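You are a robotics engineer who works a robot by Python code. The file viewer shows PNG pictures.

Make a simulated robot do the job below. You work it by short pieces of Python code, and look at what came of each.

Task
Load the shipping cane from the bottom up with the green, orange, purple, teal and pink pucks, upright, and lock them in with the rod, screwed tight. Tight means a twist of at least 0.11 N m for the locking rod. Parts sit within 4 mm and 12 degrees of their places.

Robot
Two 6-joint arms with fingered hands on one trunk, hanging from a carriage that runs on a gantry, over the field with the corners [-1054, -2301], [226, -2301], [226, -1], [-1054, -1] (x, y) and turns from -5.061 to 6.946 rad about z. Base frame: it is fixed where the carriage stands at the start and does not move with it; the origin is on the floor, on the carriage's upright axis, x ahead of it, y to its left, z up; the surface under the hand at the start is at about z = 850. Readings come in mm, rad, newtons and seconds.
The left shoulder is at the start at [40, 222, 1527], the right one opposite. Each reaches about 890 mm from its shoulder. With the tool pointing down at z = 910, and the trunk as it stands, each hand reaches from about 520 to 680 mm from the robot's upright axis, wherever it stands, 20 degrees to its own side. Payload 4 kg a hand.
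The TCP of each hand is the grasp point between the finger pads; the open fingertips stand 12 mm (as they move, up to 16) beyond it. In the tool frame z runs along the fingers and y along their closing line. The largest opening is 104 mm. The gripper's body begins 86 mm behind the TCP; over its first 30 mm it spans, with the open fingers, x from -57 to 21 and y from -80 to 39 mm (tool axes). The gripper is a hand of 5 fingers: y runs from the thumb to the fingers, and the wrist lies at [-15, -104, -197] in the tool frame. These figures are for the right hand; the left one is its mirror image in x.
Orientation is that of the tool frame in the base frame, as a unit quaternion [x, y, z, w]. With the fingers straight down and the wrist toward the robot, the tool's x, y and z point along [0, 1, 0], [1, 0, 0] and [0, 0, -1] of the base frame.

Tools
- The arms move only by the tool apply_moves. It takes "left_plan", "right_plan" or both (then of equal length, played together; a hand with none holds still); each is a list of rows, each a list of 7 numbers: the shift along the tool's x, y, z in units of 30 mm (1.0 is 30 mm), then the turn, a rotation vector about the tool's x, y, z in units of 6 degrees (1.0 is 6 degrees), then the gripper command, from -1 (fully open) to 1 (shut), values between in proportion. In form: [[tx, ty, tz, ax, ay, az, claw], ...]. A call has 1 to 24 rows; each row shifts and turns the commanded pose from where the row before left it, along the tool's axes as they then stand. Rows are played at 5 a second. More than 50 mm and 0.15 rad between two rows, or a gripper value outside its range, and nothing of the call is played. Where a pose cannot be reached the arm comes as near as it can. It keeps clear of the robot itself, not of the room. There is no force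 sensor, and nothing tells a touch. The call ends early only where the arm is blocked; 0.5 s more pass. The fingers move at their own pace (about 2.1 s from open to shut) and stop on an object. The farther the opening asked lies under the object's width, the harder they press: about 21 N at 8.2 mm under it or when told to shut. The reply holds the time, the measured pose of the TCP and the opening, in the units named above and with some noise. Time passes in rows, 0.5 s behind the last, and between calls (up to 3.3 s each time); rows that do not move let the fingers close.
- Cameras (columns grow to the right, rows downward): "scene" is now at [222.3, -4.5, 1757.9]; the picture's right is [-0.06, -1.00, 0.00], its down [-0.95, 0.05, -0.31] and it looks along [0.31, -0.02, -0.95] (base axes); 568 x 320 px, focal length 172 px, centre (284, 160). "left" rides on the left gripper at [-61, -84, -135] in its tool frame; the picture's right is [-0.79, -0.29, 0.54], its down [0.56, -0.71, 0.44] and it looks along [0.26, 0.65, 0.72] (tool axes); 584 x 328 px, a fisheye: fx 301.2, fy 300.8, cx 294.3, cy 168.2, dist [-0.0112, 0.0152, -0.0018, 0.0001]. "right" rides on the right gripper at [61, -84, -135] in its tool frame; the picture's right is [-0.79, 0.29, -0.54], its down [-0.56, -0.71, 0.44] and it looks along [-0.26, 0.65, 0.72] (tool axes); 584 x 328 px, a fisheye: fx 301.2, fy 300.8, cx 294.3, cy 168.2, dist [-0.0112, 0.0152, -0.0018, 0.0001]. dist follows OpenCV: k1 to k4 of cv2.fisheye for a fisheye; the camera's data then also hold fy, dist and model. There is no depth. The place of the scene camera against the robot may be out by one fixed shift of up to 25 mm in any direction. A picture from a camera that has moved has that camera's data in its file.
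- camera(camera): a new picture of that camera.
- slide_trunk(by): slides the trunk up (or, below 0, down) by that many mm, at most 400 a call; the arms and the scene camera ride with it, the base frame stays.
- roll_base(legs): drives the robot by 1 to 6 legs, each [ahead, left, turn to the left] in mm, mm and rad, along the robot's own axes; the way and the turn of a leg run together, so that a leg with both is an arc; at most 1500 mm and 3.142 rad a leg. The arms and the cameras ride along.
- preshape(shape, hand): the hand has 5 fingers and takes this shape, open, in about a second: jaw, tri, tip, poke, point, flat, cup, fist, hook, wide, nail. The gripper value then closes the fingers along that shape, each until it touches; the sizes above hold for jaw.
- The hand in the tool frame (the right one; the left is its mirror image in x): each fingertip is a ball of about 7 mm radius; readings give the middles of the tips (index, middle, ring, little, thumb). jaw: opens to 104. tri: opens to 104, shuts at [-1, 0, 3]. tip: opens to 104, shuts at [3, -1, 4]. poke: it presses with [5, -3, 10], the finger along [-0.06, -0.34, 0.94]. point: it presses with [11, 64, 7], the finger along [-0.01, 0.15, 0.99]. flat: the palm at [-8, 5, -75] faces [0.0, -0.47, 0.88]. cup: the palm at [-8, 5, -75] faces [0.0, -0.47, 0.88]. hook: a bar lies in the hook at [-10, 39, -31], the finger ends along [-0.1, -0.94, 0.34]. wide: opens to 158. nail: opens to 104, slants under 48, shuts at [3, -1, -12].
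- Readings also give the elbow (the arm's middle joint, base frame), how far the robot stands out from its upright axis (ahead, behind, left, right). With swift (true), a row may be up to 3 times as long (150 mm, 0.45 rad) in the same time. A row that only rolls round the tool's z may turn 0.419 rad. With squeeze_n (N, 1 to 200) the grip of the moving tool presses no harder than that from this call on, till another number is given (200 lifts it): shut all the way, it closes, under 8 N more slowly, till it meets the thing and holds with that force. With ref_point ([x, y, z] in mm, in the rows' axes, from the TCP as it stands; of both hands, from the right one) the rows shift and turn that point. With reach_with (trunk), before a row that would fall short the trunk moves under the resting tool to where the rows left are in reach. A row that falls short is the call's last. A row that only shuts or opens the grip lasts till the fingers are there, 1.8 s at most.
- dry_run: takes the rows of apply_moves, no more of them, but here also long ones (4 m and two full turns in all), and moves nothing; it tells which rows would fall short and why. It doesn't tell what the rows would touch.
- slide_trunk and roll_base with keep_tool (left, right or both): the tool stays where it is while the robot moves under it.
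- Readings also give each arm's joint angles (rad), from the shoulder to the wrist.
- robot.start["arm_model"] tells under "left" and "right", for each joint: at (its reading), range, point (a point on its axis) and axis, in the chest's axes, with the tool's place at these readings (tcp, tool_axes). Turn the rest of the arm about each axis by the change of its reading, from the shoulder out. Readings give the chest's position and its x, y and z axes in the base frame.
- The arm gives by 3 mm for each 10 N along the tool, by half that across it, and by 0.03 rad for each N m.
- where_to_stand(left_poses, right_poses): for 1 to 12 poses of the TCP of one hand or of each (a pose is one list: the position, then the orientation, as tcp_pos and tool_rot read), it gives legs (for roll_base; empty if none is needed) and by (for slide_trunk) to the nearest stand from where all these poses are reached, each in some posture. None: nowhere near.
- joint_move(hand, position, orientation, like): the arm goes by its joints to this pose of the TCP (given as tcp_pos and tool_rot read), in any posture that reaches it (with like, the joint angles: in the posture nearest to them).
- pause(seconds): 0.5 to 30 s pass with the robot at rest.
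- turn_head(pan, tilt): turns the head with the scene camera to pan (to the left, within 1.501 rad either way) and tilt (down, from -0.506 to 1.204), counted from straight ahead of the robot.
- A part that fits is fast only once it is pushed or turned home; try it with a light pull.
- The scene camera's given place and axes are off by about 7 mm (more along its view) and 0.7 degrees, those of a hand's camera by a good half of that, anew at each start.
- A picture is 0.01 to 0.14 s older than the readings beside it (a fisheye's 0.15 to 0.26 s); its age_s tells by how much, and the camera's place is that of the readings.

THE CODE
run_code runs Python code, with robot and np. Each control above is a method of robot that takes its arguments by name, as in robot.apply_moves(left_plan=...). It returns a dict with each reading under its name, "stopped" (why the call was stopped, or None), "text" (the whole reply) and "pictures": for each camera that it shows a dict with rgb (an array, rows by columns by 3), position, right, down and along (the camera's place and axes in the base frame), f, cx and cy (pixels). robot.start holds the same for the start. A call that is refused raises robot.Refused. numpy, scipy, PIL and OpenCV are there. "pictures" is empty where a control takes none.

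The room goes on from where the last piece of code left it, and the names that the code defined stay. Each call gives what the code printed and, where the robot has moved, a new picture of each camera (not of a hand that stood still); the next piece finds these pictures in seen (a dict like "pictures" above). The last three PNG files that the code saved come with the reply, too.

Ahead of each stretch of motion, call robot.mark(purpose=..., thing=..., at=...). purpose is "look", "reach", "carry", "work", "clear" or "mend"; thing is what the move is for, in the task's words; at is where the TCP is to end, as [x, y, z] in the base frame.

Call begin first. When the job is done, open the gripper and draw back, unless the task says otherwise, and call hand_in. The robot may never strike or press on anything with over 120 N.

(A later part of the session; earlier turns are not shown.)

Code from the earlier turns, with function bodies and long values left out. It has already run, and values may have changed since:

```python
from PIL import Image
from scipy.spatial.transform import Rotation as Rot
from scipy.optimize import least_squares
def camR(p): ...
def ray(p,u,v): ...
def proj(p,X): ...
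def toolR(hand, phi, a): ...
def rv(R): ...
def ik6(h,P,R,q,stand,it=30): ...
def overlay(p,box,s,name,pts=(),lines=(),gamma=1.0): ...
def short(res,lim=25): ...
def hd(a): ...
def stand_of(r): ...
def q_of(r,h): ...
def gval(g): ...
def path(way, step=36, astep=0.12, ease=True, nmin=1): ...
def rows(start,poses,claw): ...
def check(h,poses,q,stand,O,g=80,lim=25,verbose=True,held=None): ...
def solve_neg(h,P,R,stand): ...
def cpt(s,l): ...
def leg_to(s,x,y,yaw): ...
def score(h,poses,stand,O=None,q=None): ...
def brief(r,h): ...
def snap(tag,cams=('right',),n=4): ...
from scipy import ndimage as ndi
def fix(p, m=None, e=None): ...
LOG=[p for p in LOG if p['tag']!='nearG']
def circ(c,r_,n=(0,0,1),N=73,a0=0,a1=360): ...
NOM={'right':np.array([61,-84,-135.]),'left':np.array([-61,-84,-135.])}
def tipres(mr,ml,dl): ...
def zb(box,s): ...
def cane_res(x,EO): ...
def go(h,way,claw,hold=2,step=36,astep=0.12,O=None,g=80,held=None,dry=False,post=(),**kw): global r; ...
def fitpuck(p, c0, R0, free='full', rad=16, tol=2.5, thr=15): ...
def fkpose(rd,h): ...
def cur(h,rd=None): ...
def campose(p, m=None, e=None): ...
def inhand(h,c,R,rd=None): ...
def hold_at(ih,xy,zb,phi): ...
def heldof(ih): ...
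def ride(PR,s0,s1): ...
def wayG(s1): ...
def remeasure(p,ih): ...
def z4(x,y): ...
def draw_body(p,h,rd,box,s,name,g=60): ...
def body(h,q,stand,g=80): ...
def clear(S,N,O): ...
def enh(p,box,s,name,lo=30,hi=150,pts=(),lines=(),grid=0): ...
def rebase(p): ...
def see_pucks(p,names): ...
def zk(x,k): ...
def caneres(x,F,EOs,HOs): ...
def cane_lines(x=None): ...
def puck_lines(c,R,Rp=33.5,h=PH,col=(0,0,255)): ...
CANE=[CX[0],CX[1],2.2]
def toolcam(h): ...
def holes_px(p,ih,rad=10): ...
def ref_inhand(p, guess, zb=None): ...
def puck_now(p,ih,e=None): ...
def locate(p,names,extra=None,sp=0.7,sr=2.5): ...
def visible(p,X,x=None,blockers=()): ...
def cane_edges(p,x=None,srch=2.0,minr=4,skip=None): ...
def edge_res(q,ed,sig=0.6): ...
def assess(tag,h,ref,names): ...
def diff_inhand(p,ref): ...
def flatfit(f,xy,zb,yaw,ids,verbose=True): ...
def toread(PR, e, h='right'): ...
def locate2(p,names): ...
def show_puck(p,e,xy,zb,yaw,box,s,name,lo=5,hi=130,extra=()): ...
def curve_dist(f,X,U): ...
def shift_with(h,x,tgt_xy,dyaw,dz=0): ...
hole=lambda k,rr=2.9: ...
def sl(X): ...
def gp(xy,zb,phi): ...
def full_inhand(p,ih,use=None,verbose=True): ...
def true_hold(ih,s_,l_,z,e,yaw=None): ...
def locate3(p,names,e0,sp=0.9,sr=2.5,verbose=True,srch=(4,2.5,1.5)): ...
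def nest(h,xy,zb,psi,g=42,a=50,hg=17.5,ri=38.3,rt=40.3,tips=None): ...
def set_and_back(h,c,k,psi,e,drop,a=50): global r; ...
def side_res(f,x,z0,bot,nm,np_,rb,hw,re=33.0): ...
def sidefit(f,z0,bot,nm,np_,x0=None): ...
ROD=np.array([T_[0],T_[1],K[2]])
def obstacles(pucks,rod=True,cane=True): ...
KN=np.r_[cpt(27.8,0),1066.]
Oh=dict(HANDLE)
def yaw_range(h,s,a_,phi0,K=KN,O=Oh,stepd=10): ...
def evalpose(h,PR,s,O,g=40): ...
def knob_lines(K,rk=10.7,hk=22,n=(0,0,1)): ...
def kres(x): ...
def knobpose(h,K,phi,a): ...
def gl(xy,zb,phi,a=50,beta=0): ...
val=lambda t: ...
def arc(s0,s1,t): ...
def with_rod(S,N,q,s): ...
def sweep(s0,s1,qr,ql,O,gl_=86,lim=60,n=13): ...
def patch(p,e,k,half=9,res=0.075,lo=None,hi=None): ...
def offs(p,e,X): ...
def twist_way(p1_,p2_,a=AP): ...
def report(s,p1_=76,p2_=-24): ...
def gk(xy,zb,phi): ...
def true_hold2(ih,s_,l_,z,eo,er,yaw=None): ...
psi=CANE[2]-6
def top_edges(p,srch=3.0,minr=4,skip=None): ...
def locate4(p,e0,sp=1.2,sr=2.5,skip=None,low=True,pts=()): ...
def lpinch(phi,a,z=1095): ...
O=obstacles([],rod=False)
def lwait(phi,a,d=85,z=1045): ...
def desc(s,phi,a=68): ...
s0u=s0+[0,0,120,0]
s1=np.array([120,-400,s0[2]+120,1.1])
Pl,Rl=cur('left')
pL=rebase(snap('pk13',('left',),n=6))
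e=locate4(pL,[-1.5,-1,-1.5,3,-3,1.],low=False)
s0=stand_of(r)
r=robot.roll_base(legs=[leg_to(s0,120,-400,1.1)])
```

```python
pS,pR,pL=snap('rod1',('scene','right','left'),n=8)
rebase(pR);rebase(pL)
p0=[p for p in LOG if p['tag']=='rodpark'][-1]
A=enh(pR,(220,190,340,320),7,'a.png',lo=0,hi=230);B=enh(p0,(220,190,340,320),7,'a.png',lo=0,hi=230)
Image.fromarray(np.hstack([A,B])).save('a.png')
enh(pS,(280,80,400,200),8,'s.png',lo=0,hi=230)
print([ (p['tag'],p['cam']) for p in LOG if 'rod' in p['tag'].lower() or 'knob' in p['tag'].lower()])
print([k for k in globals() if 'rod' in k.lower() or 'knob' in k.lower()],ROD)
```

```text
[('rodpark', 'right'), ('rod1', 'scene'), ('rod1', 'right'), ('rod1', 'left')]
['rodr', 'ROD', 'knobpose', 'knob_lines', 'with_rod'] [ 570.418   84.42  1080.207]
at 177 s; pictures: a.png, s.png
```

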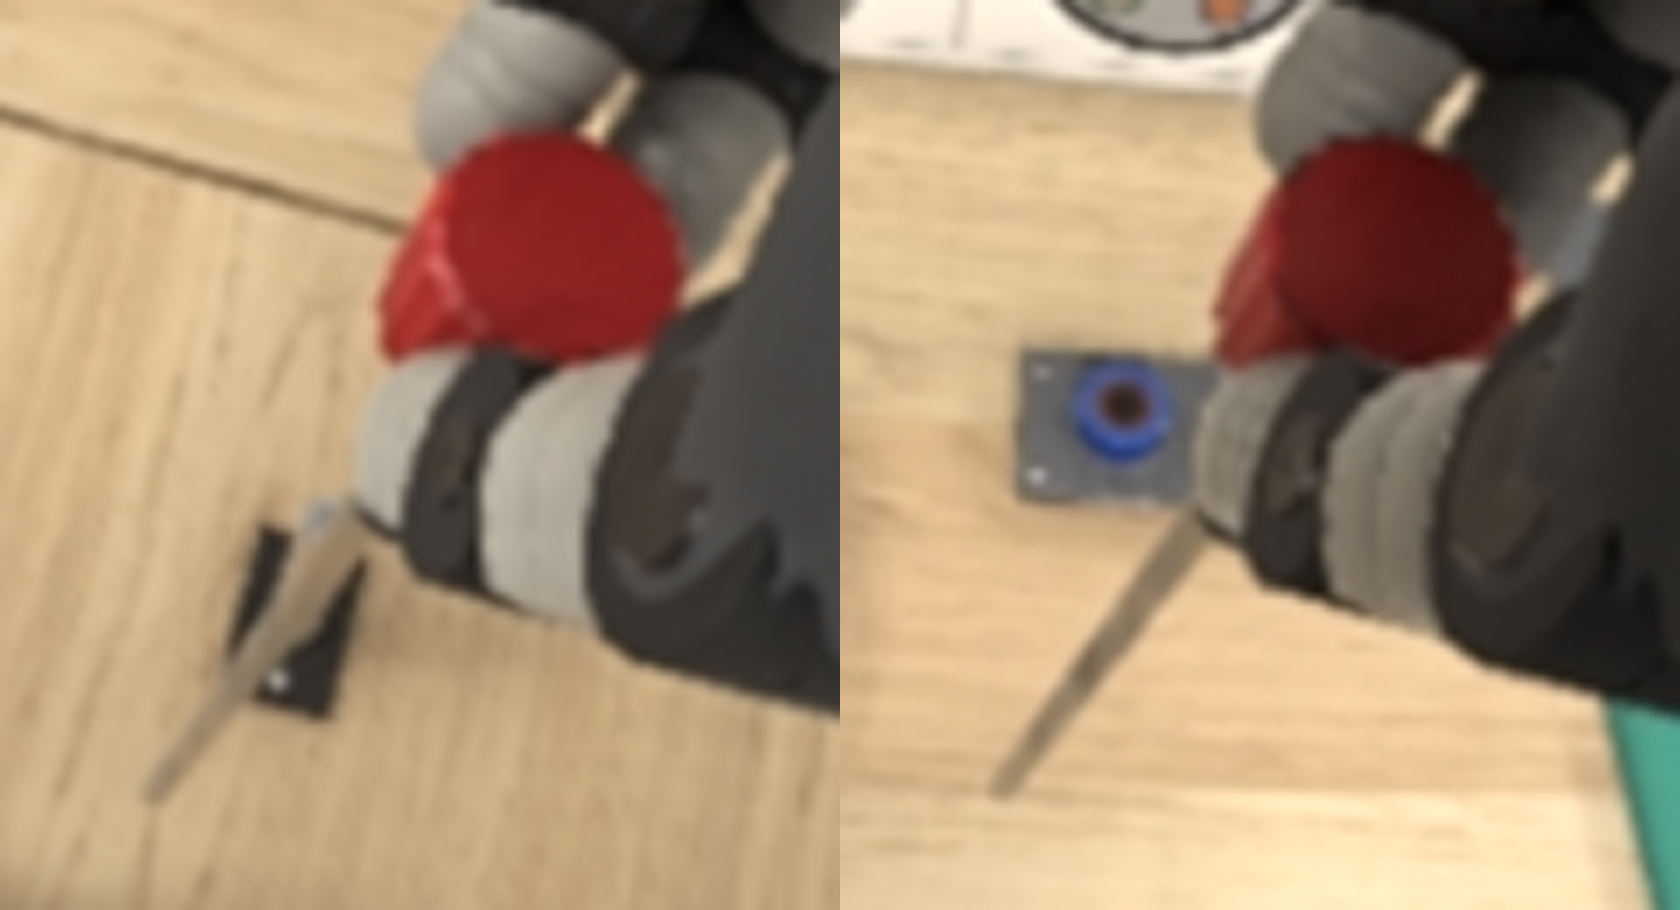

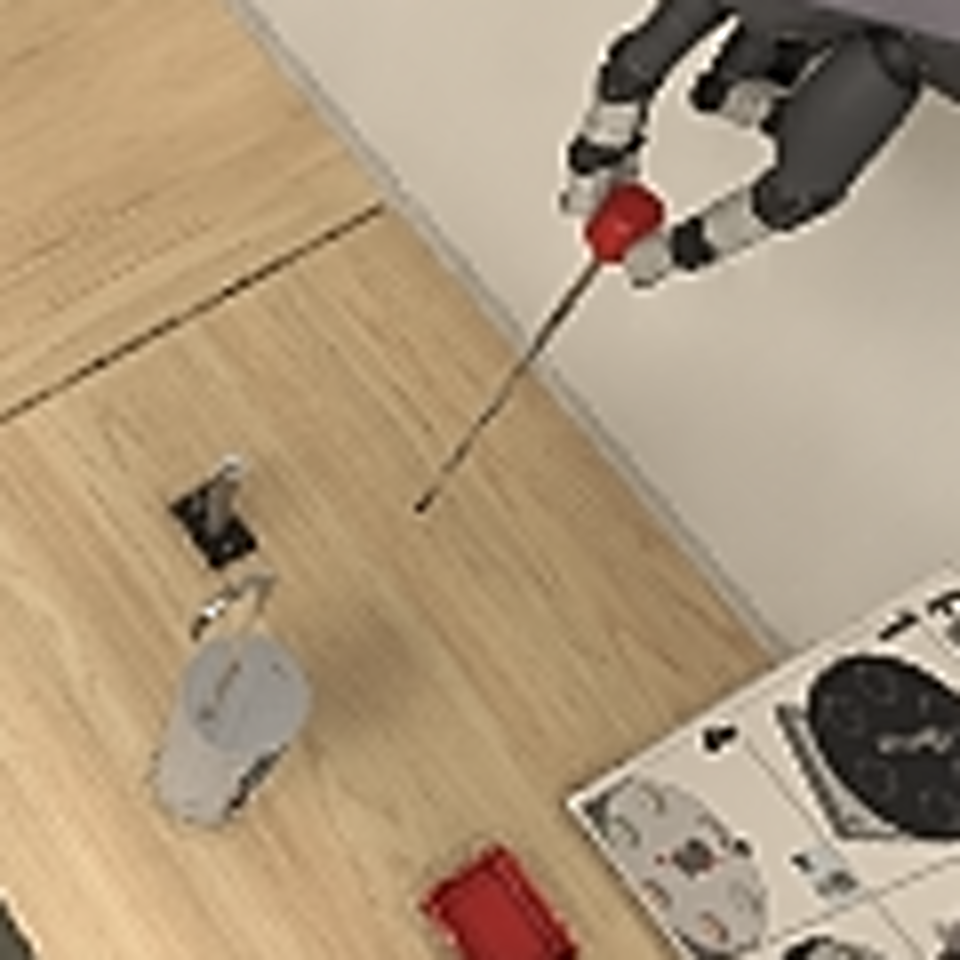

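```python
tcR=toolcam('right');Z=zb((220,190,340,320),7)
P,R=pR['tool'];dn=R.T@[0,0,-1.];print('down in tool',dn)
top=Z([(540,132),(590,141),(640,172),(672,220),(685,270),(490,142),(455,178),(441,230),(452,285),(485,328),(560,360)])
tip=Z([(152,800)])[0]
def rodfit(top,tip,L=225,rk=10.5):
    dt=ray(tcR,*tip);C=tcR['position']
    def mk(x):
        K=x[:3];w=C-K;b=w@dt;t=-b+np.sqrt(b*b-w@w+L*L);T=C+dt*t;return K,T,(T-K)/L
    s=least_squares(lambda x:np.r_[curve_dist(tcR,circ(mk(x)[0],x[3],mk(x)[2],N=361),top)/0.4,(x[3]-rk)/0.3,(x[1]+2)/1.0],[-4,-2,-4,rk]);K,T,n=mk(s.x)
    print('K',K.round(2),'rk',s.x[3].round(2),'T',T.round(1),'n',n.round(4),'rms',np.sqrt(np.mean(s.fun**2)).round(2));return K,T,n
for L in (215,225,235):
    K,T,n=rodfit(top,tip,L);print('  world tilt deg',np.degrees((R@n)[:2]).round(2),'tip',(P+R@T).round(1),'scene px',((proj(pS,[P+R@T,P+R@K])-[280,80]+.5)*8-.5).round(0))
print(((proj(pS,[[*cpt(27.8,0),1053.7],[*CANE[:2],1053.7],[570.4,84.4,959.4]])-[280,80]+.5)*8-.5).round(0))
print(r['right_fingertips'])
```

```text
down in tool [-0.376  0.004  0.927]
K [ 0.76 -1.26 -7.23] rk 9.97 T [-60.4  -7.4 198.8] n [-0.284 -0.029  0.958] rms 0.74
  world tilt deg [-5.73 -1.21] tip [ 542.9  -66.6 1214.2] scene px [[441. 507.]
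 [648. 226.]]
K [ 0.73 -1.2  -7.13] rk 9.94 T [-63.9  -5.2 208.4] n [-0.287 -0.018  0.958] rms 0.76
  world tilt deg [-5.5  -0.62] tip [ 542.8  -64.5 1204. ] scene px [[433. 511.]
 [648. 226.]]
K [ 0.7  -1.14 -7.04] rk 9.91 T [-67.4  -3.1 217.9] n [-0.29  -0.008  0.957] rms 0.78
  world tilt deg [-5.3  -0.09] tip [ 542.6  -62.3 1193.9] scene px [[425. 516.]
 [647. 226.]]
[[296. 665.]
 [259. 689.]
 [246. 468.]]
[[6.8, 11.4, 3.8], [-9.7, 12.3, 4.7], [-26.8, -3.4, -64.1], [-43.2, -7.7, -71.1], [-0.2, -16.6, 3.2]]
at 177 s; pictures: none, as the robot has not moved
```

```python
K,T,n=rodfit(top,tip,225);RH=(K,T)
def rodpose(RH,tipw,phi,lean=(0,0)):
    K,T=RH;n=(T-K)/np.linalg.norm(T-K);R0=toolR('right',phi,72);want=np.array([np.radians(lean[0]),np.radians(lean[1]),-1.]);want/=np.linalg.norm(want)
    a=R0@n;ax=np.cross(a,want);R=Rot.from_rotvec(ax/np.linalg.norm(ax)*np.arcsin(np.linalg.norm(ax))).as_matrix()@R0
    return np.array(tipw)-R@T,R
S1=stand_of(r);H=np.r_[cpt(27.9,0),1053.7]
for phi in (-40,-30,-20,-10,0,10,20,30):
    ps=[rodpose(RH,[H[0],H[1],z],phi) for z in np.linspace(1080,848,12)]
    print(phi,score('right',ps,S1,Oh))
print(yaw_range('right',S1,66,0),yaw_range('right',S1,73,0),yaw_range('right',S1,60,0))
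tcL=toolcam('left')
for ph in (100,115,130,145):
  for a_ in (25,35,45):
    for d,z,off in ((75,1030,-15),(75,1030,-35),(90,1010,-30)):
        R=toolR('left',ph,a_);P=np.r_[np.array(CANE[:2])+hd(ph+off)[:2]*d,z]
        q,m=solve_neg('left',P,R,S1)
        if m<0.05: continue
        U=proj(tcL,(np.array([H,H+[0,0,30]])-P)@R);cam=P+R@NOM['left'];v=cam-H
        S,N=body('left',q,S1,42)
        print(ph,a_,d,z,off,'m',round(m,2),U.round(0).tolist(),'dist',np.linalg.norm(v).round(),'head',np.degrees(np.arctan2(v[1],v[0])).round(),'elev',np.degrees(np.arcsin(v[2]/np.linalg.norm(v))).round(),short(clear(S,N,O),25))
```

```text
K [ 0.73 -1.2  -7.13] rk 9.94 T [-63.9  -5.2 208.4] n [-0.287 -0.018  0.958] rms 0.76
-40 (np.float64(0.05), np.float64(0.07), 63)
-30 (np.float64(0.12), np.float64(0.07), 68)
-20 (np.float64(0.12), np.float64(0.07), 73)
-10 (np.float64(0.15), np.float64(0.07), 77)
0 (np.float64(0.18), np.float64(0.07), 80)
10 (np.float64(0.15), np.float64(0.07), 83)
20 (np.float64(0.1), np.float64(0.07), 84)
30 (np.float64(0.03), np.float64(0.08), 84)
(-80, 80) (-70, 70) (-80, 60)
130 35 75 1030 -15 m 0.16 [[416.0, 193.0], [442.0, 161.0]] dist 213.0 head 158.0 elev 29.0 {}
130 45 75 1030 -15 m 0.09 [[424.0, 177.0], [446.0, 143.0]] dist 202.0 head 161.0 elev 35.0 {}
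130 45 75 1030 -35 m 0.08 [[431.0, 209.0], [457.0, 173.0]] dist 185.0 head 156.0 elev 38.0 {'cane': (16.9, 'thumb')}
145 25 75 1030 -15 m 0.18 [[414.0, 213.0], [442.0, 186.0]] dist 226.0 head 168.0 elev 23.0 {}
145 25 75 1030 -35 m 0.18 [[421.0, 240.0], [454.0, 212.0]] dist 209.0 head 163.0 elev 25.0 {'cane': (16.5, 'thumb')}
145 35 75 1030 -15 m 0.1 [[425.0, 198.0], [451.0, 167.0]] dist 215.0 head 171.0 elev 29.0 {}
145 35 75 1030 -35 m 0.1 [[432.0, 227.0], [462.0, 196.0]] dist 199.0 head 165.0 elev 31.0 {'cane': (16.7, 'thumb')}
145 35 90 1010 -30 m 0.15 [[467.0, 208.0], [498.0, 175.0]] dist 203.0 head 163.0 elev 24.0 {}
145 45 90 1010 -30 m 0.07 [[478.0, 190.0], [506.0, 153.0]] dist 188.0 head 165.0 elev 30.0 {}
at 177 s; pictures: none, as the robot has not moved
```

```python
def go2(wl,wr,cl,cr,hold=2,step=36,astep=0.12,O=None,dry=False,gl_=42,**kw):
    global r
    c={h:cur(h) for h in('left','right')};W={'left':wl,'right':wr}
    n=max(len(path([c[h]]+list(W[h]),step=step,astep=astep)) for h in W)
    ps={h:path([c[h]]+list(W[h]),step=step,astep=astep,nmin=n) for h in W}
    if O is not None:
        for h in W: check(h,ps[h],q_of(r,h),stand_of(r),O,g=gl_ if h=='left' else 20,verbose=1,lim=45)
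    if dry: return ps
    R_={h:rows(c[h],ps[h],v)+[[0,0,0,0,0,0,float(np.ravel(v)[-1])]]*hold for h,v in(('left',cl),('right',cr))}
    for i in range(0,len(R_['left']),24):
        r=robot.apply_moves(left_plan=R_['left'][i:i+24],right_plan=R_['right'][i:i+24],**kw)
        if r['stopped']: break
    for h in W:
        c_=cur(h);print(h,'stopped',r['stopped'],'t',r['time'],'err',(c_[0]-W[h][-1][0]).round(1),(rv(c_[1]@W[h][-1][1].T)*1000).round(1),'P',c_[0].round(1),'gap',r[h+'_finger_gap'],'q',q_of(r,h))
LW=(np.r_[np.array(CANE[:2])+hd(110)[:2]*78,1032],toolR('left',130,35))
wl=[(np.array([330,25,1075.]),toolR('left',127,38)),LW]
PHI=12
wr=[rodpose(RH,[H[0]+12,H[1]+1,1120],PHI-3),rodpose(RH,[H[0],H[1],1076],PHI)]
ps=go2(wl,wr,gval(42),1.0,O=O,dry=True)
print([ (P+R@RH[1]).round().tolist() for P,R in ps['right']])
ql=q_of(r,'left');qr=q_of(r,'right');dm=999
for (Pl_,Rl_),(Pr_,Rr_) in zip(ps['left'],ps['right']):
    ql=ik6('left',Pl_,Rl_,ql,S1)[0];qr=ik6('right',Pr_,Rr_,qr,S1)[0]
def hands_gap(ql,qr,s,gl_=42,gr=34):
    A,NA=body('left',ql,s,gl_);B,NB=body('right',qr,s,gr);D=np.linalg.norm(A[:,None,:3]-B[None,:,:3],axis=2)-A[:,None,3]-B[None,:,3];i,j=np.unravel_index(D.argmin(),D.shape);return round(float(D[i,j])),NA[i],NB[j]
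for ph in (-70,-35,0,35,70,80):
    q,m=solve_neg('right',*knobpose('right',KN,ph,66),S1);print(ph,round(m,2),hands_gap(ql,q,S1),short(clear(*body('right',q,S1,34),O),40))
```

```text
12 rows; joint margin 0.17 err 0.0 q [ 0.5  -0.24  0.63  1.06 -0.9  -0.58] {'cane': (26.7, 'thumb', 11)}
12 rows; joint margin 0.09 err 0.0 q [ 0.27  0.12  2.11  0.77 -1.86 -0.18] {'handle': (30.2, 'index', 11), 'hook': (32.4, 'index', 11)}
[[538.0, -65.0, 1199.0], [530.0, -67.0, 1189.0], [522.0, -68.0, 1179.0], [515.0, -69.0, 1168.0], [510.0, -70.0, 1157.0], [505.0, -70.0, 1146.0], [501.0, -71.0, 1134.0], [498.0, -71.0, 1122.0], [494.0, -71.0, 1110.0], [490.0, -71.0, 1097.0], [487.0, -71.0, 1083.0], [486.0, -71.0, 1076.0]]
-70 0.09 (73, 'index', 'index') {'cane': (7.0, 'thumb'), 'handle': (10.6, 'cam'), 'hook': (10.1, 'cam')}
-35 0.32 (61, 'index', 'index') {'cane': (7.0, 'thumb'), 'handle': (31.8, 'thumb'), 'hook': (34.9, 'cam')}
0 0.5 (57, 'index', 'index') {'cane': (3.1, 'middle'), 'handle': (38.5, 'index')}
35 0.39 (51, 'index', 'middle') {'cane': (1.5, 'middle'), 'handle': (23.8, 'index')}
70 0.2 (45, 'index', 'little') {'cane': (1.5, 'middle'), 'handle': (10.9, 'index')}
80 0.09 (41, 'index', 'little') {'cane': (1.8, 'middle'), 'handle': (5.3, 'index'), 'hook': (31.7, 'forearm')}
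at 177 s; pictures: none, as the robot has not moved
```

```python
robot.mark(purpose='carry',thing='locking rod',at=[float(v) for v in wr[-1][0]])
go2(wl,wr,gval(42),1.0,hold=3,step=30)
pR,pL=snap('rod2',('right','left'),n=8);rebase(pR);rebase(pL)
print(proj(fix(pR),H),proj(fix(pL),[H,H+[0,0,22]]))
A=enh(fix(pR),(170,228,290,328),7,'a.png',lo=0,hi=230,lines=cane_lines()[15:]);
B=enh(fix(pL),(360,110,520,260),7,'b.png',lo=0,hi=230,lines=cane_lines()[15:])
```

```text
left stopped None t 181.0 err [-3.  -2.1  0.4] [ 2.6 -0.2 -1.2] P [ 428.1   -1.4 1032.4] gap 42.1 q [ 0.469 -0.237  0.681  1.035 -0.913 -0.557]
right stopped None t 181.0 err [1.5 0.  0.3] [-3.1  0.4  0.2] P [ 485.6  -70.5 1294.3] gap 13.4 q [ 0.278  0.126  2.101  0.771 -1.859 -0.182]
[[238.174 305.957]] [[418.358 199.047]
 [436.996 176.836]]
at 181 s; pictures: scene, right, left, a.png, b.png
```

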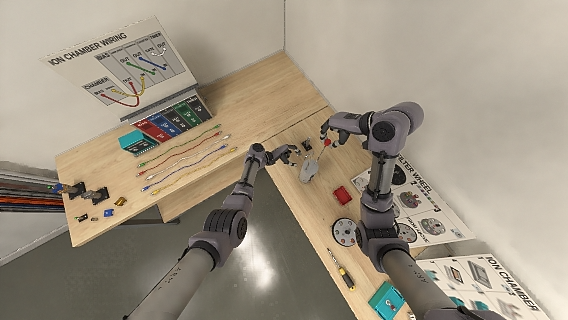

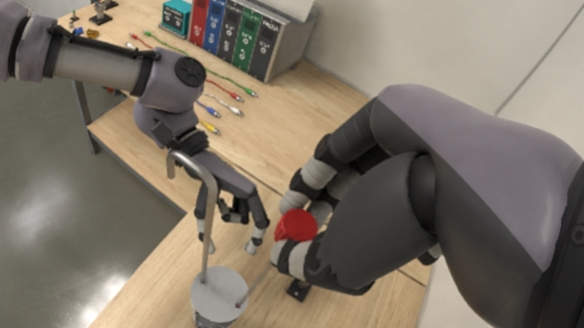

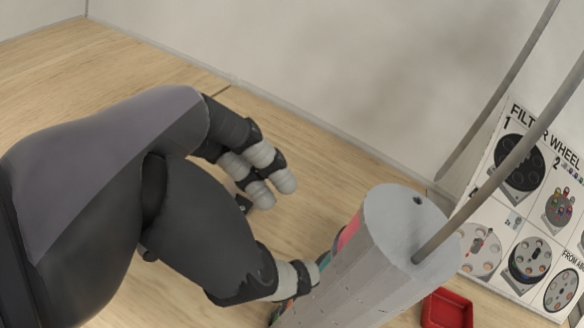

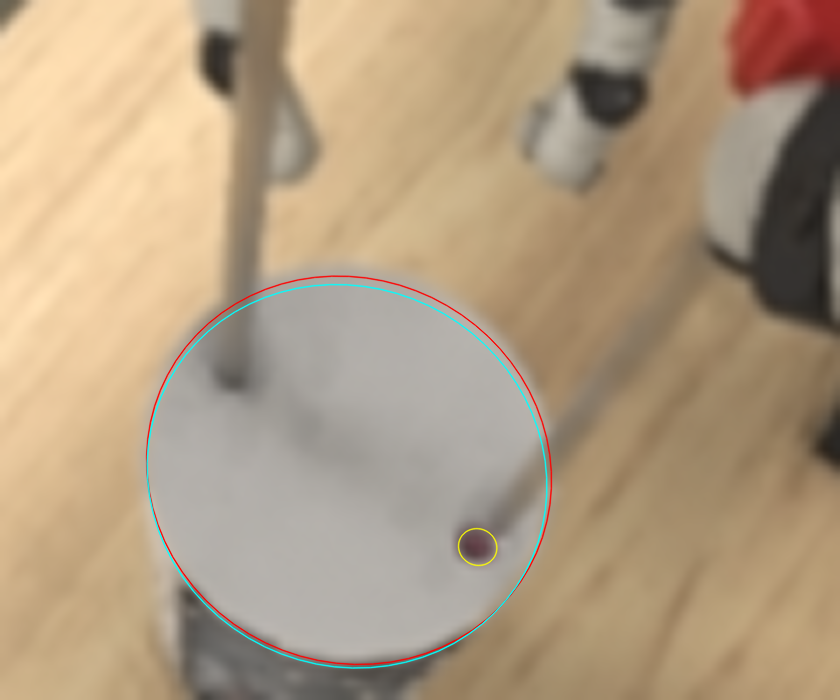

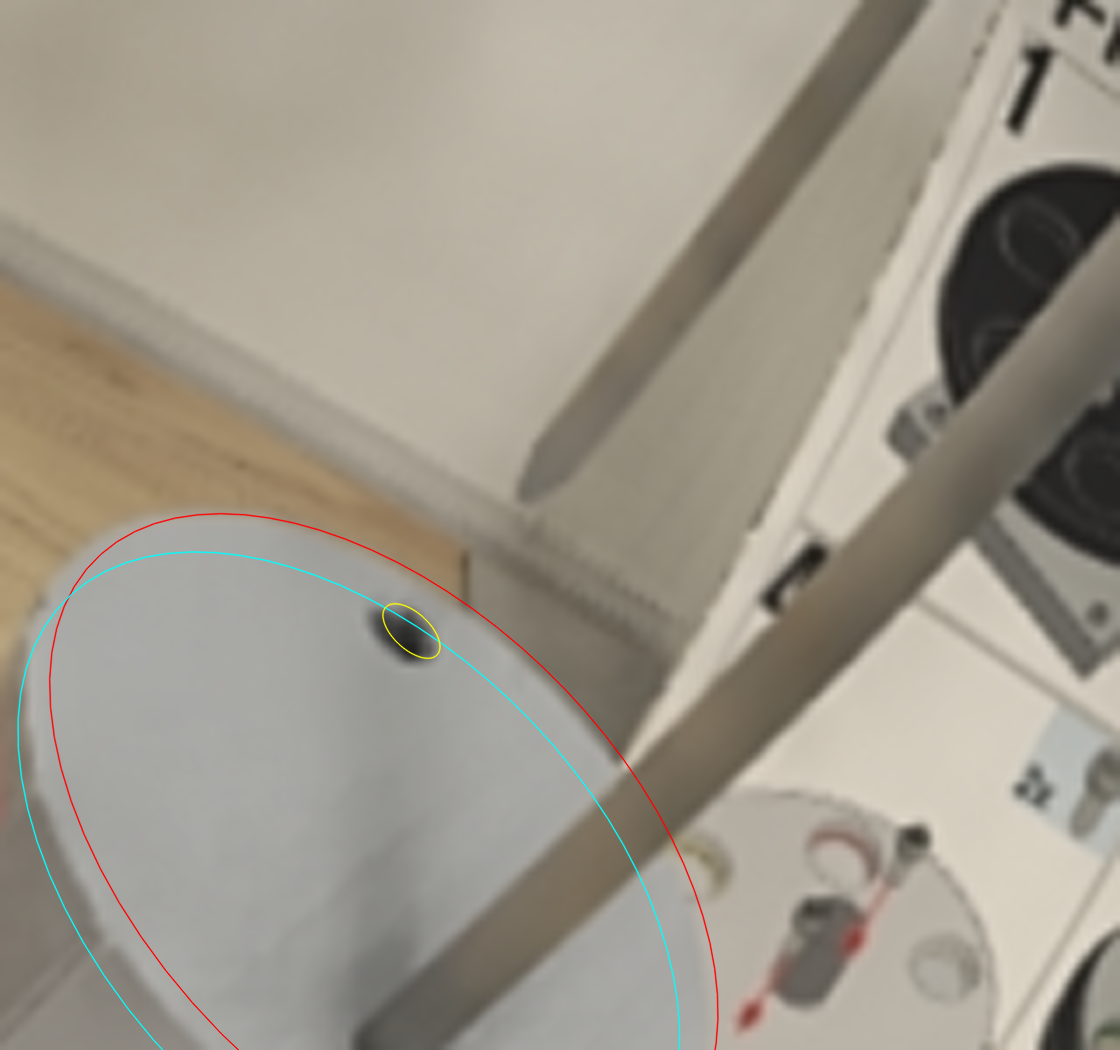

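```python
def anchor(p,X,u,e=None):
    # shift the camera across its ray so that point X falls on pixel u
    f=fix(p,None,e);d=ray(f,*u);w=np.array(X)-f['position'];sh=w-d*(w@d);f=dict(f);f['position']=f['position']+sh;return f,sh
def rod_line(f,A,B,half=6,N=30,dark=True):
    # centre line of the shaft between world points A,B; returns pixels
    g=f['rgbf'].astype(np.float32);out=[]
    for t in np.linspace(0,1,N):
        X=A+(B-A)*t;u,u2=proj(f,[X,X+(B-A)*0.01]);tt=(u2-u)/np.linalg.norm(u2-u);nn=np.array([tt[1],-tt[0]])
        if not(8<u[0]<576 and 8<u[1]<320): continue
        w=2.5*f['f']/np.linalg.norm(X-f['position']);ss=np.arange(-half-w,half+w+.01,0.25);Q=u+ss[:,None,None]*nn+np.array([-1,0,1])[None,:,None]*tt
        pr=ndi.map_coordinates(g.mean(2),[Q[...,1],Q[...,0]],order=1).mean(1);d=ndi.gaussian_filter1d(pr,2,order=1)
        k=int(round(2*w/0.25));best=None
        for kk in range(k-3,k+6):
            sc=np.minimum(-d[:-kk],d[kk:])+0.3*(d[kk:]-d[:-kk]);i=sc.argmax()
            if best is None or sc[i]>best[0]: best=(sc[i],i,kk)
        if best[0]>1.2: out.append(u+nn*(ss[best[1]]+best[2]*0.125))
    return np.array(out)
eLw=locate4(pL,[-1,-0.8,-0.6,0,0,0.],low=False,sp=2,skip=lambda a:abs(a)>110)
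eRw=locate4(pR,[-0.5,-1,-0.5,0,0,0.],low=False,sp=2,skip=lambda a:a<-50 or a>165)
ZL=zb((360,110,520,260),7);ZR=zb((170,228,290,328),7)
hL,tL=ZL([(400,636),(522,498)]);hR=ZR([(476,545)])[0]
print(proj(fix(pL,None,eLw),H)-hL,proj(fix(pR,None,eRw),H)-hR)
fL,sh=anchor(pL,H,hL,eLw);print(sh);fR,sh=anchor(pR,H,hR,eRw);print(sh)
enh(fR,(222,282,262,318),24,'a.png',lo=110,hi=200)
P,R=pR['tool'];Kw=fR['position']+camR(fR)@np.linalg.inv(camR(tcR))@(RH[0]-tcR['position']);Tw=fR['position']+camR(fR)@np.linalg.inv(camR(tcR))@(RH[1]-tcR['position'])
print('K',Kw-H,'T',Tw-H)
UL=rod_line(fL,Tw+[0,0,10],Tw+[0,0,140]);print(len(UL))
overlay(fL,(400,0,584,220),5,'b.png',lines=[(np.linspace(Tw,Kw,30),(255,0,0)),(np.linspace(H,H+[0,0,200],30),(0,255,255))])
```

```text
locate4 25 [ 1.61 -2.05 -0.35  0.43 -0.46  0.01] rms 0.38
locate4 31 [ 0.41 -0.91 -2.08 -0.24 -0.72 -0.13] rms 0.35
[[-0.523 -1.545]] [[ 0.776 -0.676]]
[0.63  0.795 0.466]
[0.315 1.27  0.285]
K [  2.502   0.496 245.768] T [ 2.498 -0.357 20.769]
27
at 181 s; pictures: a.png, b.png
```

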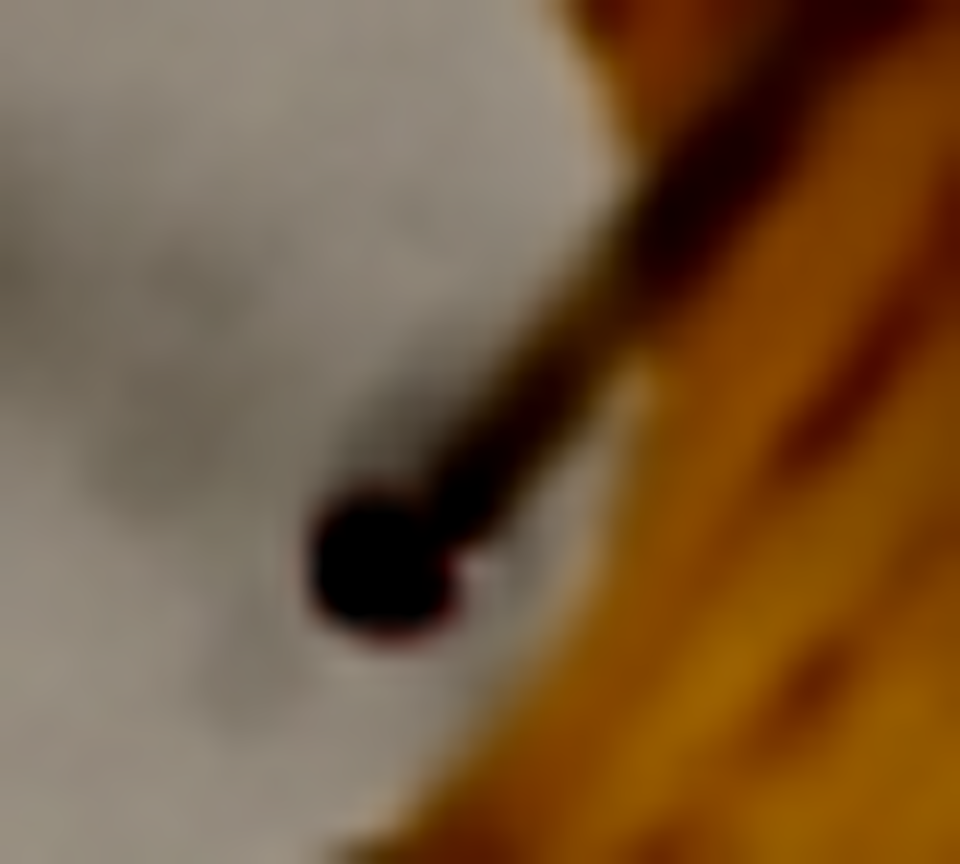

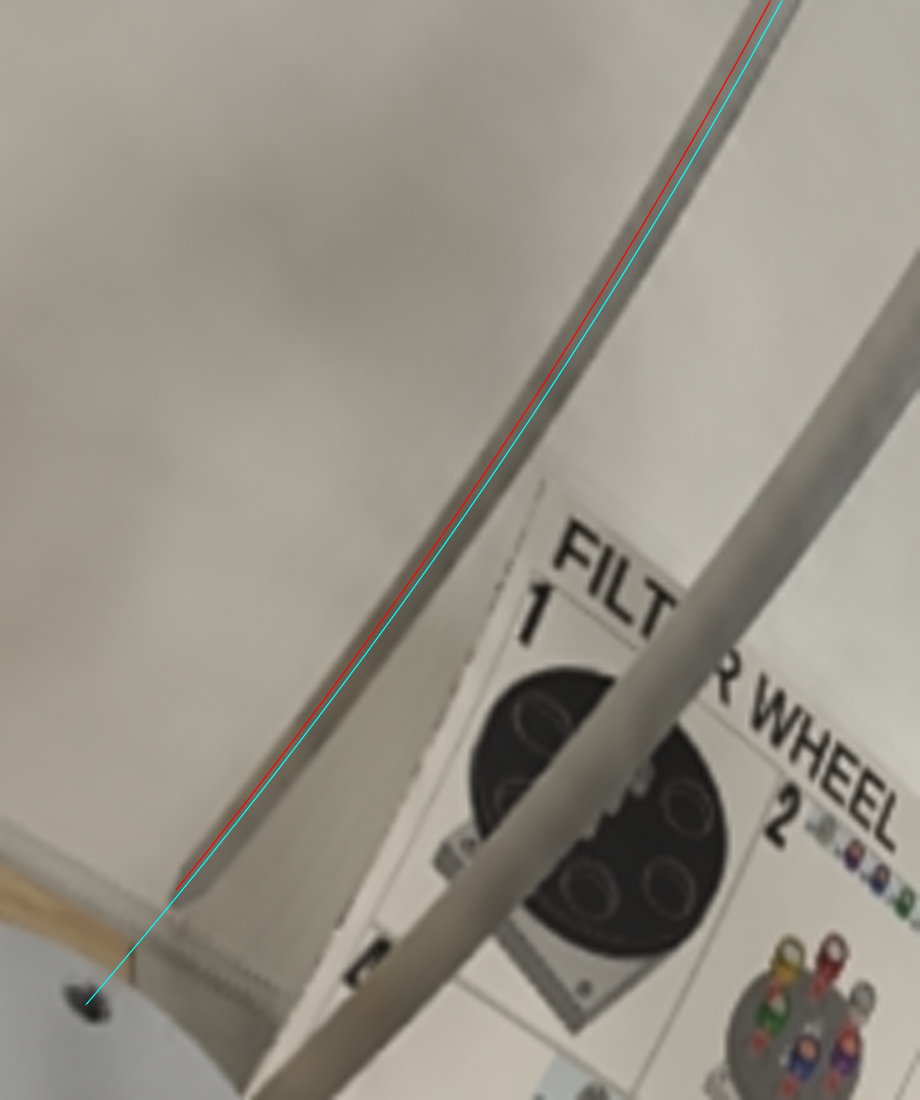

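```python
def rod3d(fL,UL,fR,UR,tL=None,zs=(20,245),Kw=None):
    def line(x): return np.linspace(H+[x[0],x[1],zs[0]],H+[x[2],x[3],zs[1]],2)
    def f(x):
        A,B=line(x);X=np.linspace(A-(B-A)*0.3,B,300);res=[curve_dist(fL,X,UL)/0.5,curve_dist(fR,X,UR)/0.4]
        if Kw is not None: res.append((B[:2]-Kw[:2])/0.4)
        return np.concatenate(res)
    s=least_squares(f,np.zeros(4),loss='soft_l1',diff_step=None,x_scale=1.0);A,B=line(s.x);out='low %s knob %s rms %.2f'%((A-H).round(2),(B-H).round(2),np.sqrt(np.mean(s.fun**2)))
    T=None
    if tL is not None:
        X=np.linspace(A-(B-A)*0.3,B,3000);T=X[np.linalg.norm(proj(fL,X)-tL,axis=1).argmin()];out+=' tip %s'%(T-H).round(2)
    print(out);return A,B,T
Zr=zb((222,282,262,318),24);UR=Zr([(465,500),(545,400),(705,215),(830,50)]);hR=Zr([(383,563)])[0]
fR,sh=anchor(pR,H,hR,eRw)
def t2w(f,X,tc): return f['position']+camR(f)@np.linalg.inv(camR(tc))@(np.array(X)-tc['position'])
Kw=t2w(fR,RH[0],tcR);print(Kw-H)
UR2=rod_line(fR,Tw+[0,0,15],Tw+[0,0,110],half=3,N=12);print(len(UR2))
A,B,T=rod3d(fL,UL,fR,UR,tL);A,B,T=rod3d(fL,UL,fR,UR,tL,Kw=Kw)
if len(UR2)>3: A,B,T=rod3d(fL,UL,fR,UR2,tL,Kw=Kw)
print('L',Kw[2]-T[2])
```

```text
[  2.921   0.084 245.677]
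12
low [ 1.38 -1.06 20.  ] knob [  4.12  -0.38 245.  ] rms 0.16 tip [ 1.37 -1.06 19.11]
low [ 1.7  -1.19 20.  ] knob [  3.08   0.06 245.  ] rms 0.26 tip [ 1.69 -1.2  18.92]
low [ 1.32 -1.04 20.  ] knob [  3.18   0.03 245.  ] rms 0.31 tip [ 1.32 -1.05 19.11]
L 226.56274226820642
at 181 s; pictures: none, as the robot has not moved
```

```python
def rodmove(Tnow,Know,Tto,Kxy):
    # rigid motion of the right hand that takes the tip to Tto and the knob over Kxy
    P,R=cur('right');a=(Tnow-Know);L=np.linalg.norm(a);a/=L;d=np.array(Tto[:2])-Kxy;b=np.r_[d,-np.sqrt(L*L-d@d)]/L
    dR=Rot.from_rotvec(np.cross(a,b)).as_matrix();Kto=np.array(Tto)-b*L
    return P+(Kto-Know)+(dR-np.eye(3))@(R@-RH[0]),dR@R
robot.mark(purpose='carry',thing='locking rod',at=[485.6,-71.5,1075.])
Kn=np.r_[B[:2],Kw[2]]
go('right',[rodmove(T,Kn,H+[0,0,3.5],H[:2])],1.0,step=8,hold=3)
pR,pL=snap('rod3',('right','left'),n=8);rebase(pR);rebase(pL)
A_=enh(pR,(222,282,262,318),20,'a.png',lo=60,hi=200);B_=enh(pL,(405,175,445,211),20,'a.png',lo=30,hi=200);Image.fromarray(np.hstack([A_,B_])).save('a.png')
```

```text
stopped None t 182.3 err [-1.2  0.2 -1.1] [ 4.   3.  -1.6] P [ 481.2  -70.2 1277.6] gap 13.4 q [ 0.244  0.101  2.089  0.733 -1.824 -0.227]
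at 182 s; pictures: scene, right, a.png
```

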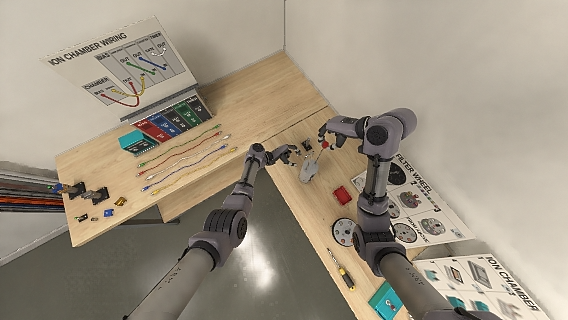

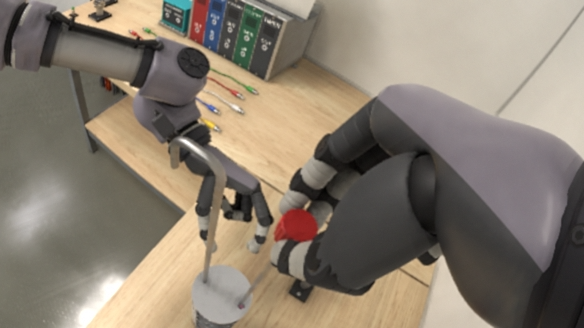

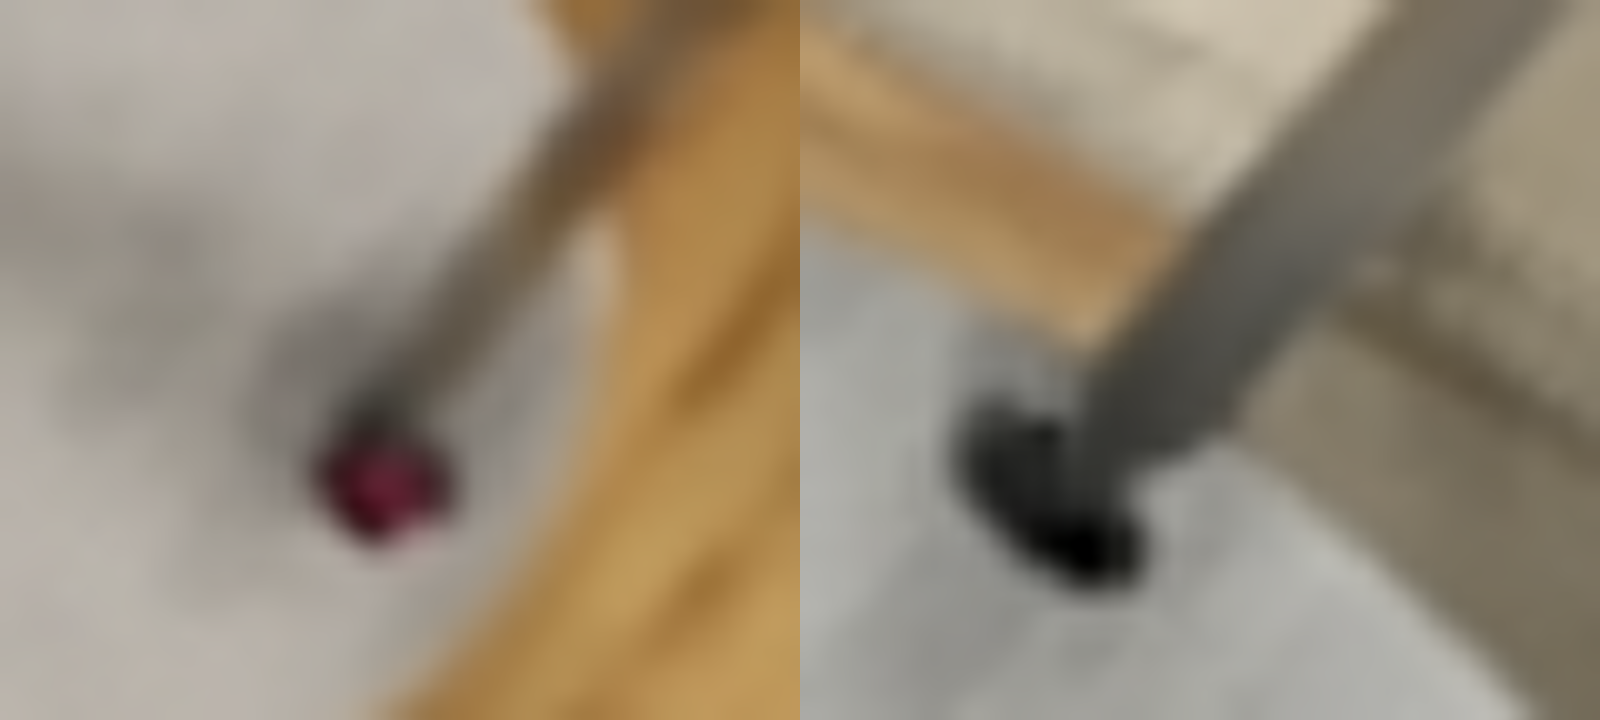

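```python
eR2=locate4(pR,[0.4,-0.9,-2,0,0,0.],low=False,sp=2,skip=lambda a:a<-50 or a>165)
Zr=zb((222,282,262,318),20);Zl=zb((405,175,445,211),20)
fR,sh=anchor(pR,H,Zr([(383,478)])[0],eR2);print(sh)
eL2=locate4(pL,eLw,low=False,sp=2,skip=lambda a:abs(a)>110 or abs(a)<25)
fL,sh=anchor(pL,H,Zl([(1048-800,495)])[0],eL2);print(sh)
Kw=t2w(fR,RH[0],tcR);print(Kw-H)
UL=rod_line(fL,H+[0,0,15],H+[0,0,140]);UR2=rod_line(fR,H+[-1.5,0,15],H+[-1.5,0,100],half=3,N=14);print(len(UL),len(UR2))
A,B,T=rod3d(fL,UL,fR,UR2,Zl([(1085-800,500)])[0],zs=(5,229),Kw=Kw)
```

```text
locate4 29 [ 0.42 -1.01 -2.38 -0.09 -0.07  0.  ] rms 0.38
[0.653 0.641 0.164]
locate4 19 [ 2.86 -2.48 -1.05  0.96 -0.21  0.05] rms 0.33
[ 0.135  0.413 -0.053]
[ -1.678   0.119 228.764]
30 14
low [-2.19  0.33  5.  ] knob [ -1.88  -0.11 229.  ] rms 0.69 tip [-2.19  0.33  2.08]
at 182 s; pictures: none, as the robot has not moved
```

```python
P,R=cur('right')
r=robot.apply_moves(right_plan=rows((P,R),[(P+[1.9,-0.2,-1],R),(P+[1.9,-0.2,-6],R),(P+[1.9,-0.2,-12],R),(P+[1.9,-0.2,-12],R),(P+[1.9,-0.2,-12],R)],1.0));brief(r,'right');print(cur('right')[0]-P)
pR,pL=snap('rod4',('right','left'),n=8);rebase(pR);rebase(pL)
A_=enh(pR,(222,282,262,318),20,'a.png',lo=60,hi=200);B_=enh(pL,(405,175,445,211),20,'a.png',lo=30,hi=200);Image.fromarray(np.hstack([A_,B_])).save('a.png')
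def knobpx(p):
    g=p['rgbf'][195:250,265:330];m=(g[...,0]>1.9*g[...,1])&(g[...,0]>50);ys,xs=np.nonzero(m);return (round(xs.mean()+265,2),round(ys.mean()+195,2),len(xs))
print([knobpx(p) for p in LOG if p['cam']=='right' and p['tag'].startswith('rod')])
```

```text
None t 183.6 right [484.0, -70.3, 1267.7] [-0.105, 0.984, -0.003, -0.142] gap 13.4 q [0.232, 0.101, 0.0, 2.066, 0.728, -1.796, -0.251] stand [ 112.6   -398.6   1620.       1.084]
[  1.509   0.806 -10.268]
[(np.float64(296.18), np.float64(226.61), 1041), (np.float64(296.43), np.float64(226.07), 1084), (np.float64(296.49), np.float64(225.88), 1103), (np.float64(296.54), np.float64(225.85), 1104), (np.float64(296.49), np.float64(225.83), 1102)]
at 184 s; pictures: scene, right, a.png
```

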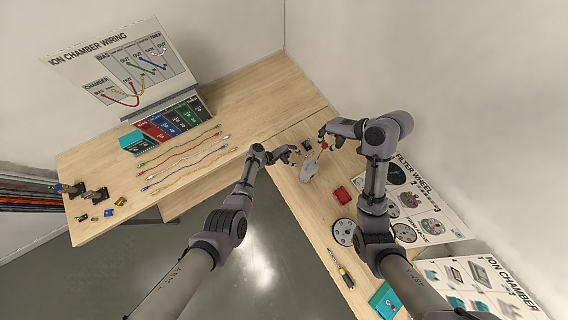

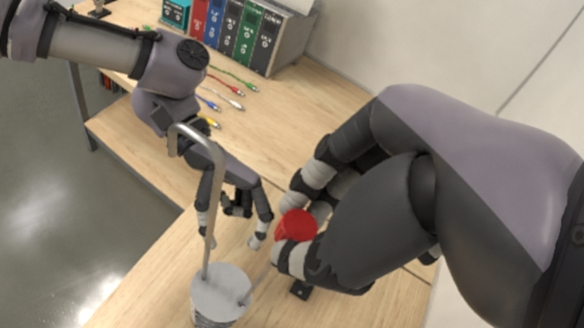

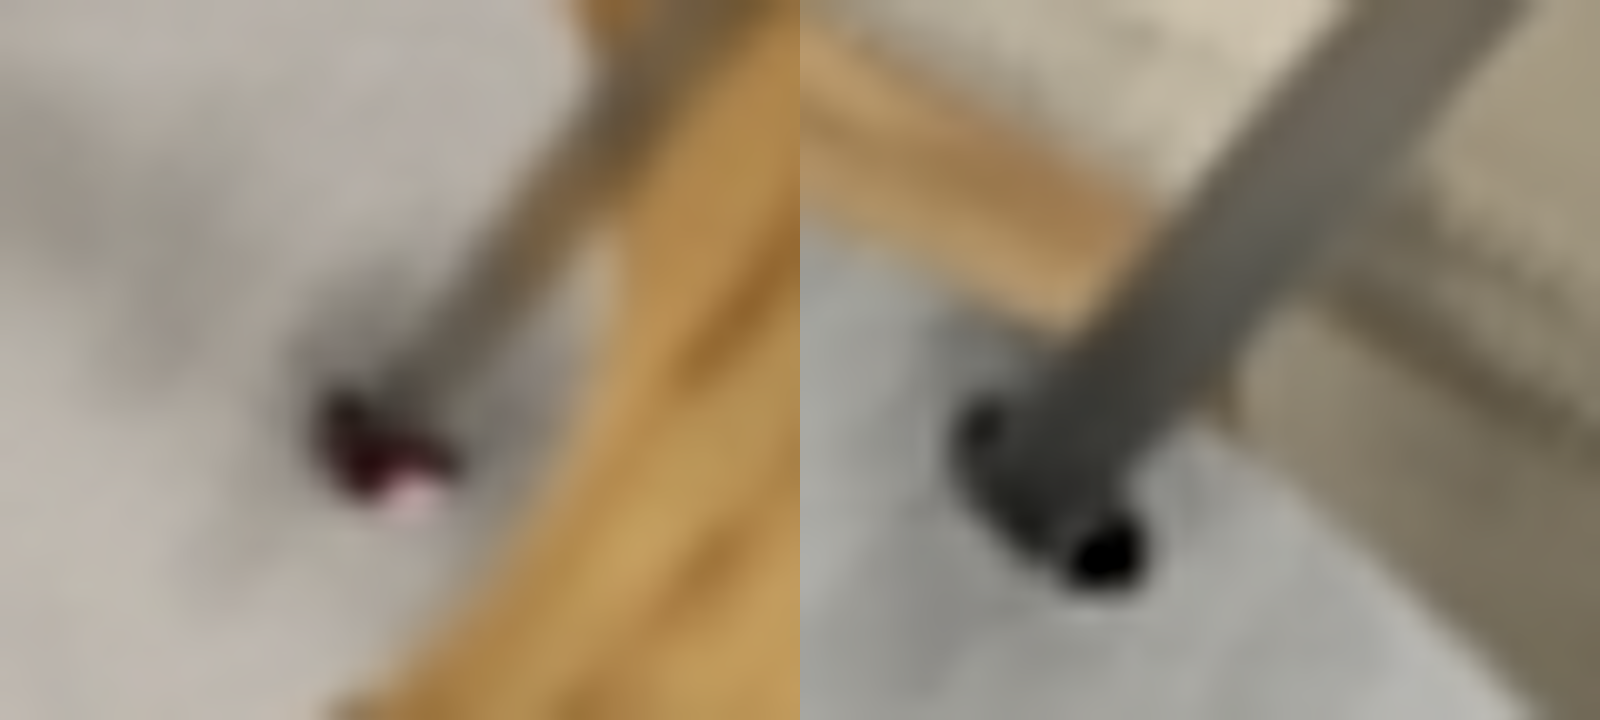

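```python
def rodstate(pR,pL,hR=None,zk_=219):
    eR=locate4(pR,[0.4,-0.9,-2,0,0,0.],low=False,sp=2,skip=lambda a:a<-50 or a>165 or -5<a<50)
    fR=fix(pR,None,eR+np.r_[0.5,0.9,0.2,0,0,0]);Kw=t2w(fR,RH[0],tcR)
    f=dict(fL);f['rgbf']=pL['rgbf'];UL=rod_line(f,H+[0,0,10],H+[0,0,min(140,Kw[2]-H[2]-30)])
    X=np.linspace(H,H+[0,0,200],300);d=curve_dist(f,X,UL);print('knob',(Kw-H).round(2),'tip z',round(Kw[2]-226.5,1),'left view px off axis',d[:3].mean().round(2),d[-3:].mean().round(2),'knob px',knobpx(pR))
    return Kw,fR
Kw,fR=rodstate(pR,pL)
P,R=cur('right');d=np.r_[np.clip(H[:2]-Kw[:2],-1,1)*0.7,0]
go('right',[(P+d+[0,0,-44],R)],1.0,step=9,hold=2)
pR,pL=snap('rod5',('right','left'),n=6);rebase(pR);rebase(pL);Kw,fR=rodstate(pR,pL)
```

```text
locate4 22 [ 0.04 -1.31 -2.51 -0.37  0.14  0.06] rms 0.29
knob [ -0.49   0.53 218.47] tip z 1045.7 left view px off axis 0.88 0.72 knob px (np.float64(296.49), np.float64(225.83), 1102)
stopped None t 185.3 err [-0.8 -1.5 -1. ] [-1.2  0.7 -1.4] P [ 482.3  -71.3 1222.3] gap 13.4 q [ 0.173  0.091  1.988  0.7   -1.693 -0.34 ]
locate4 23 [ 0.33 -0.51 -2.61  0.09 -0.03 -0.  ] rms 0.26
knob [ -1.03  -0.4  173.25] tip z 1000.4 left view px off axis -0.95 -1.61 knob px (np.float64(296.69), np.float64(226.14), 1103)
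at 185 s; pictures: scene, right
```

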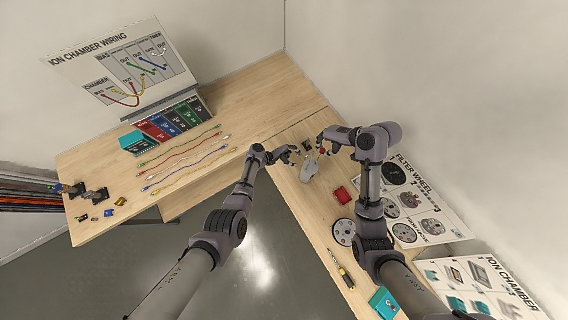

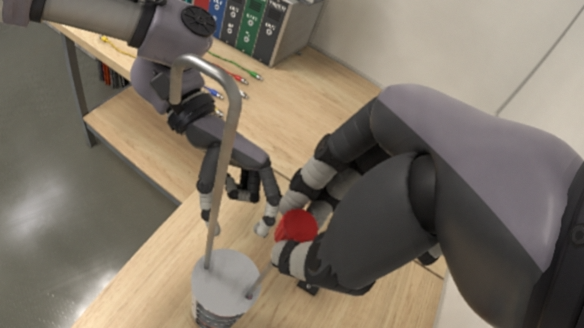

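```python
P,R=cur('right')
go('right',[(P+[0.7,0,-43],R)],1.0,step=9,hold=2)
pR,pL=snap('rod6',('right','left'),n=6);rebase(pR);rebase(pL);Kw,fR=rodstate(pR,pL)
```

```text
stopped None t 187.0 err [2.1 0.2 0.3] [-0.2 -1.2  1.8] P [ 485.1  -71.1 1179.6] gap 13.4 q [ 0.14   0.089  1.887  0.691 -1.59  -0.426]
locate4 24 [ 0.37 -0.56 -3.93 -0.23 -0.16 -0.01] rms 0.44
knob [  1.76  -0.02 129.38] tip z 956.6 left view px off axis 0.52 0.3 knob px (np.float64(296.81), np.float64(226.06), 1107)
at 187 s; pictures: scene, right
```

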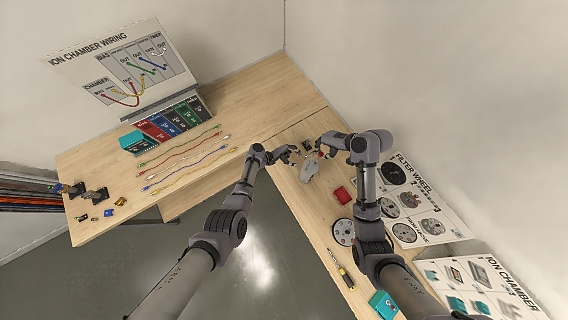

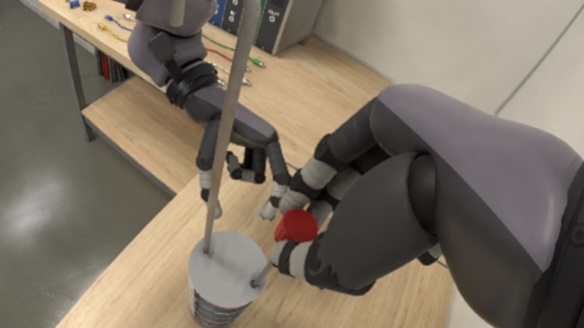

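```python
P,R=cur('right')
go('right',[(P+[-1.3,0,-25],R),(P+[-1.4,0,-92],R)],1.0,step=11,hold=2)
pR,pL=snap('rod7',('right','left'),n=6);rebase(pR);rebase(pL);print(knobpx(pR))
f=dict(fL);f['rgbf']=pL['rgbf']
enh(f,(370,90,530,250),6,'b.png',lo=0,hi=220,lines=[(np.linspace(H,H+[0,0,60],30),(0,255,255))]+cane_lines()[15:16])
```

```text
stopped None t 189.6 err [ 0.5  0.8 -1.1] [-2.8 -6.3  0. ] P [ 484.2  -70.3 1086.5] gap 13.0 q [ 0.115  0.063  1.627  0.675 -1.37  -0.611]
(np.float64(296.35), np.float64(225.43), 1064)
at 190 s; pictures: scene, right, b.png
```

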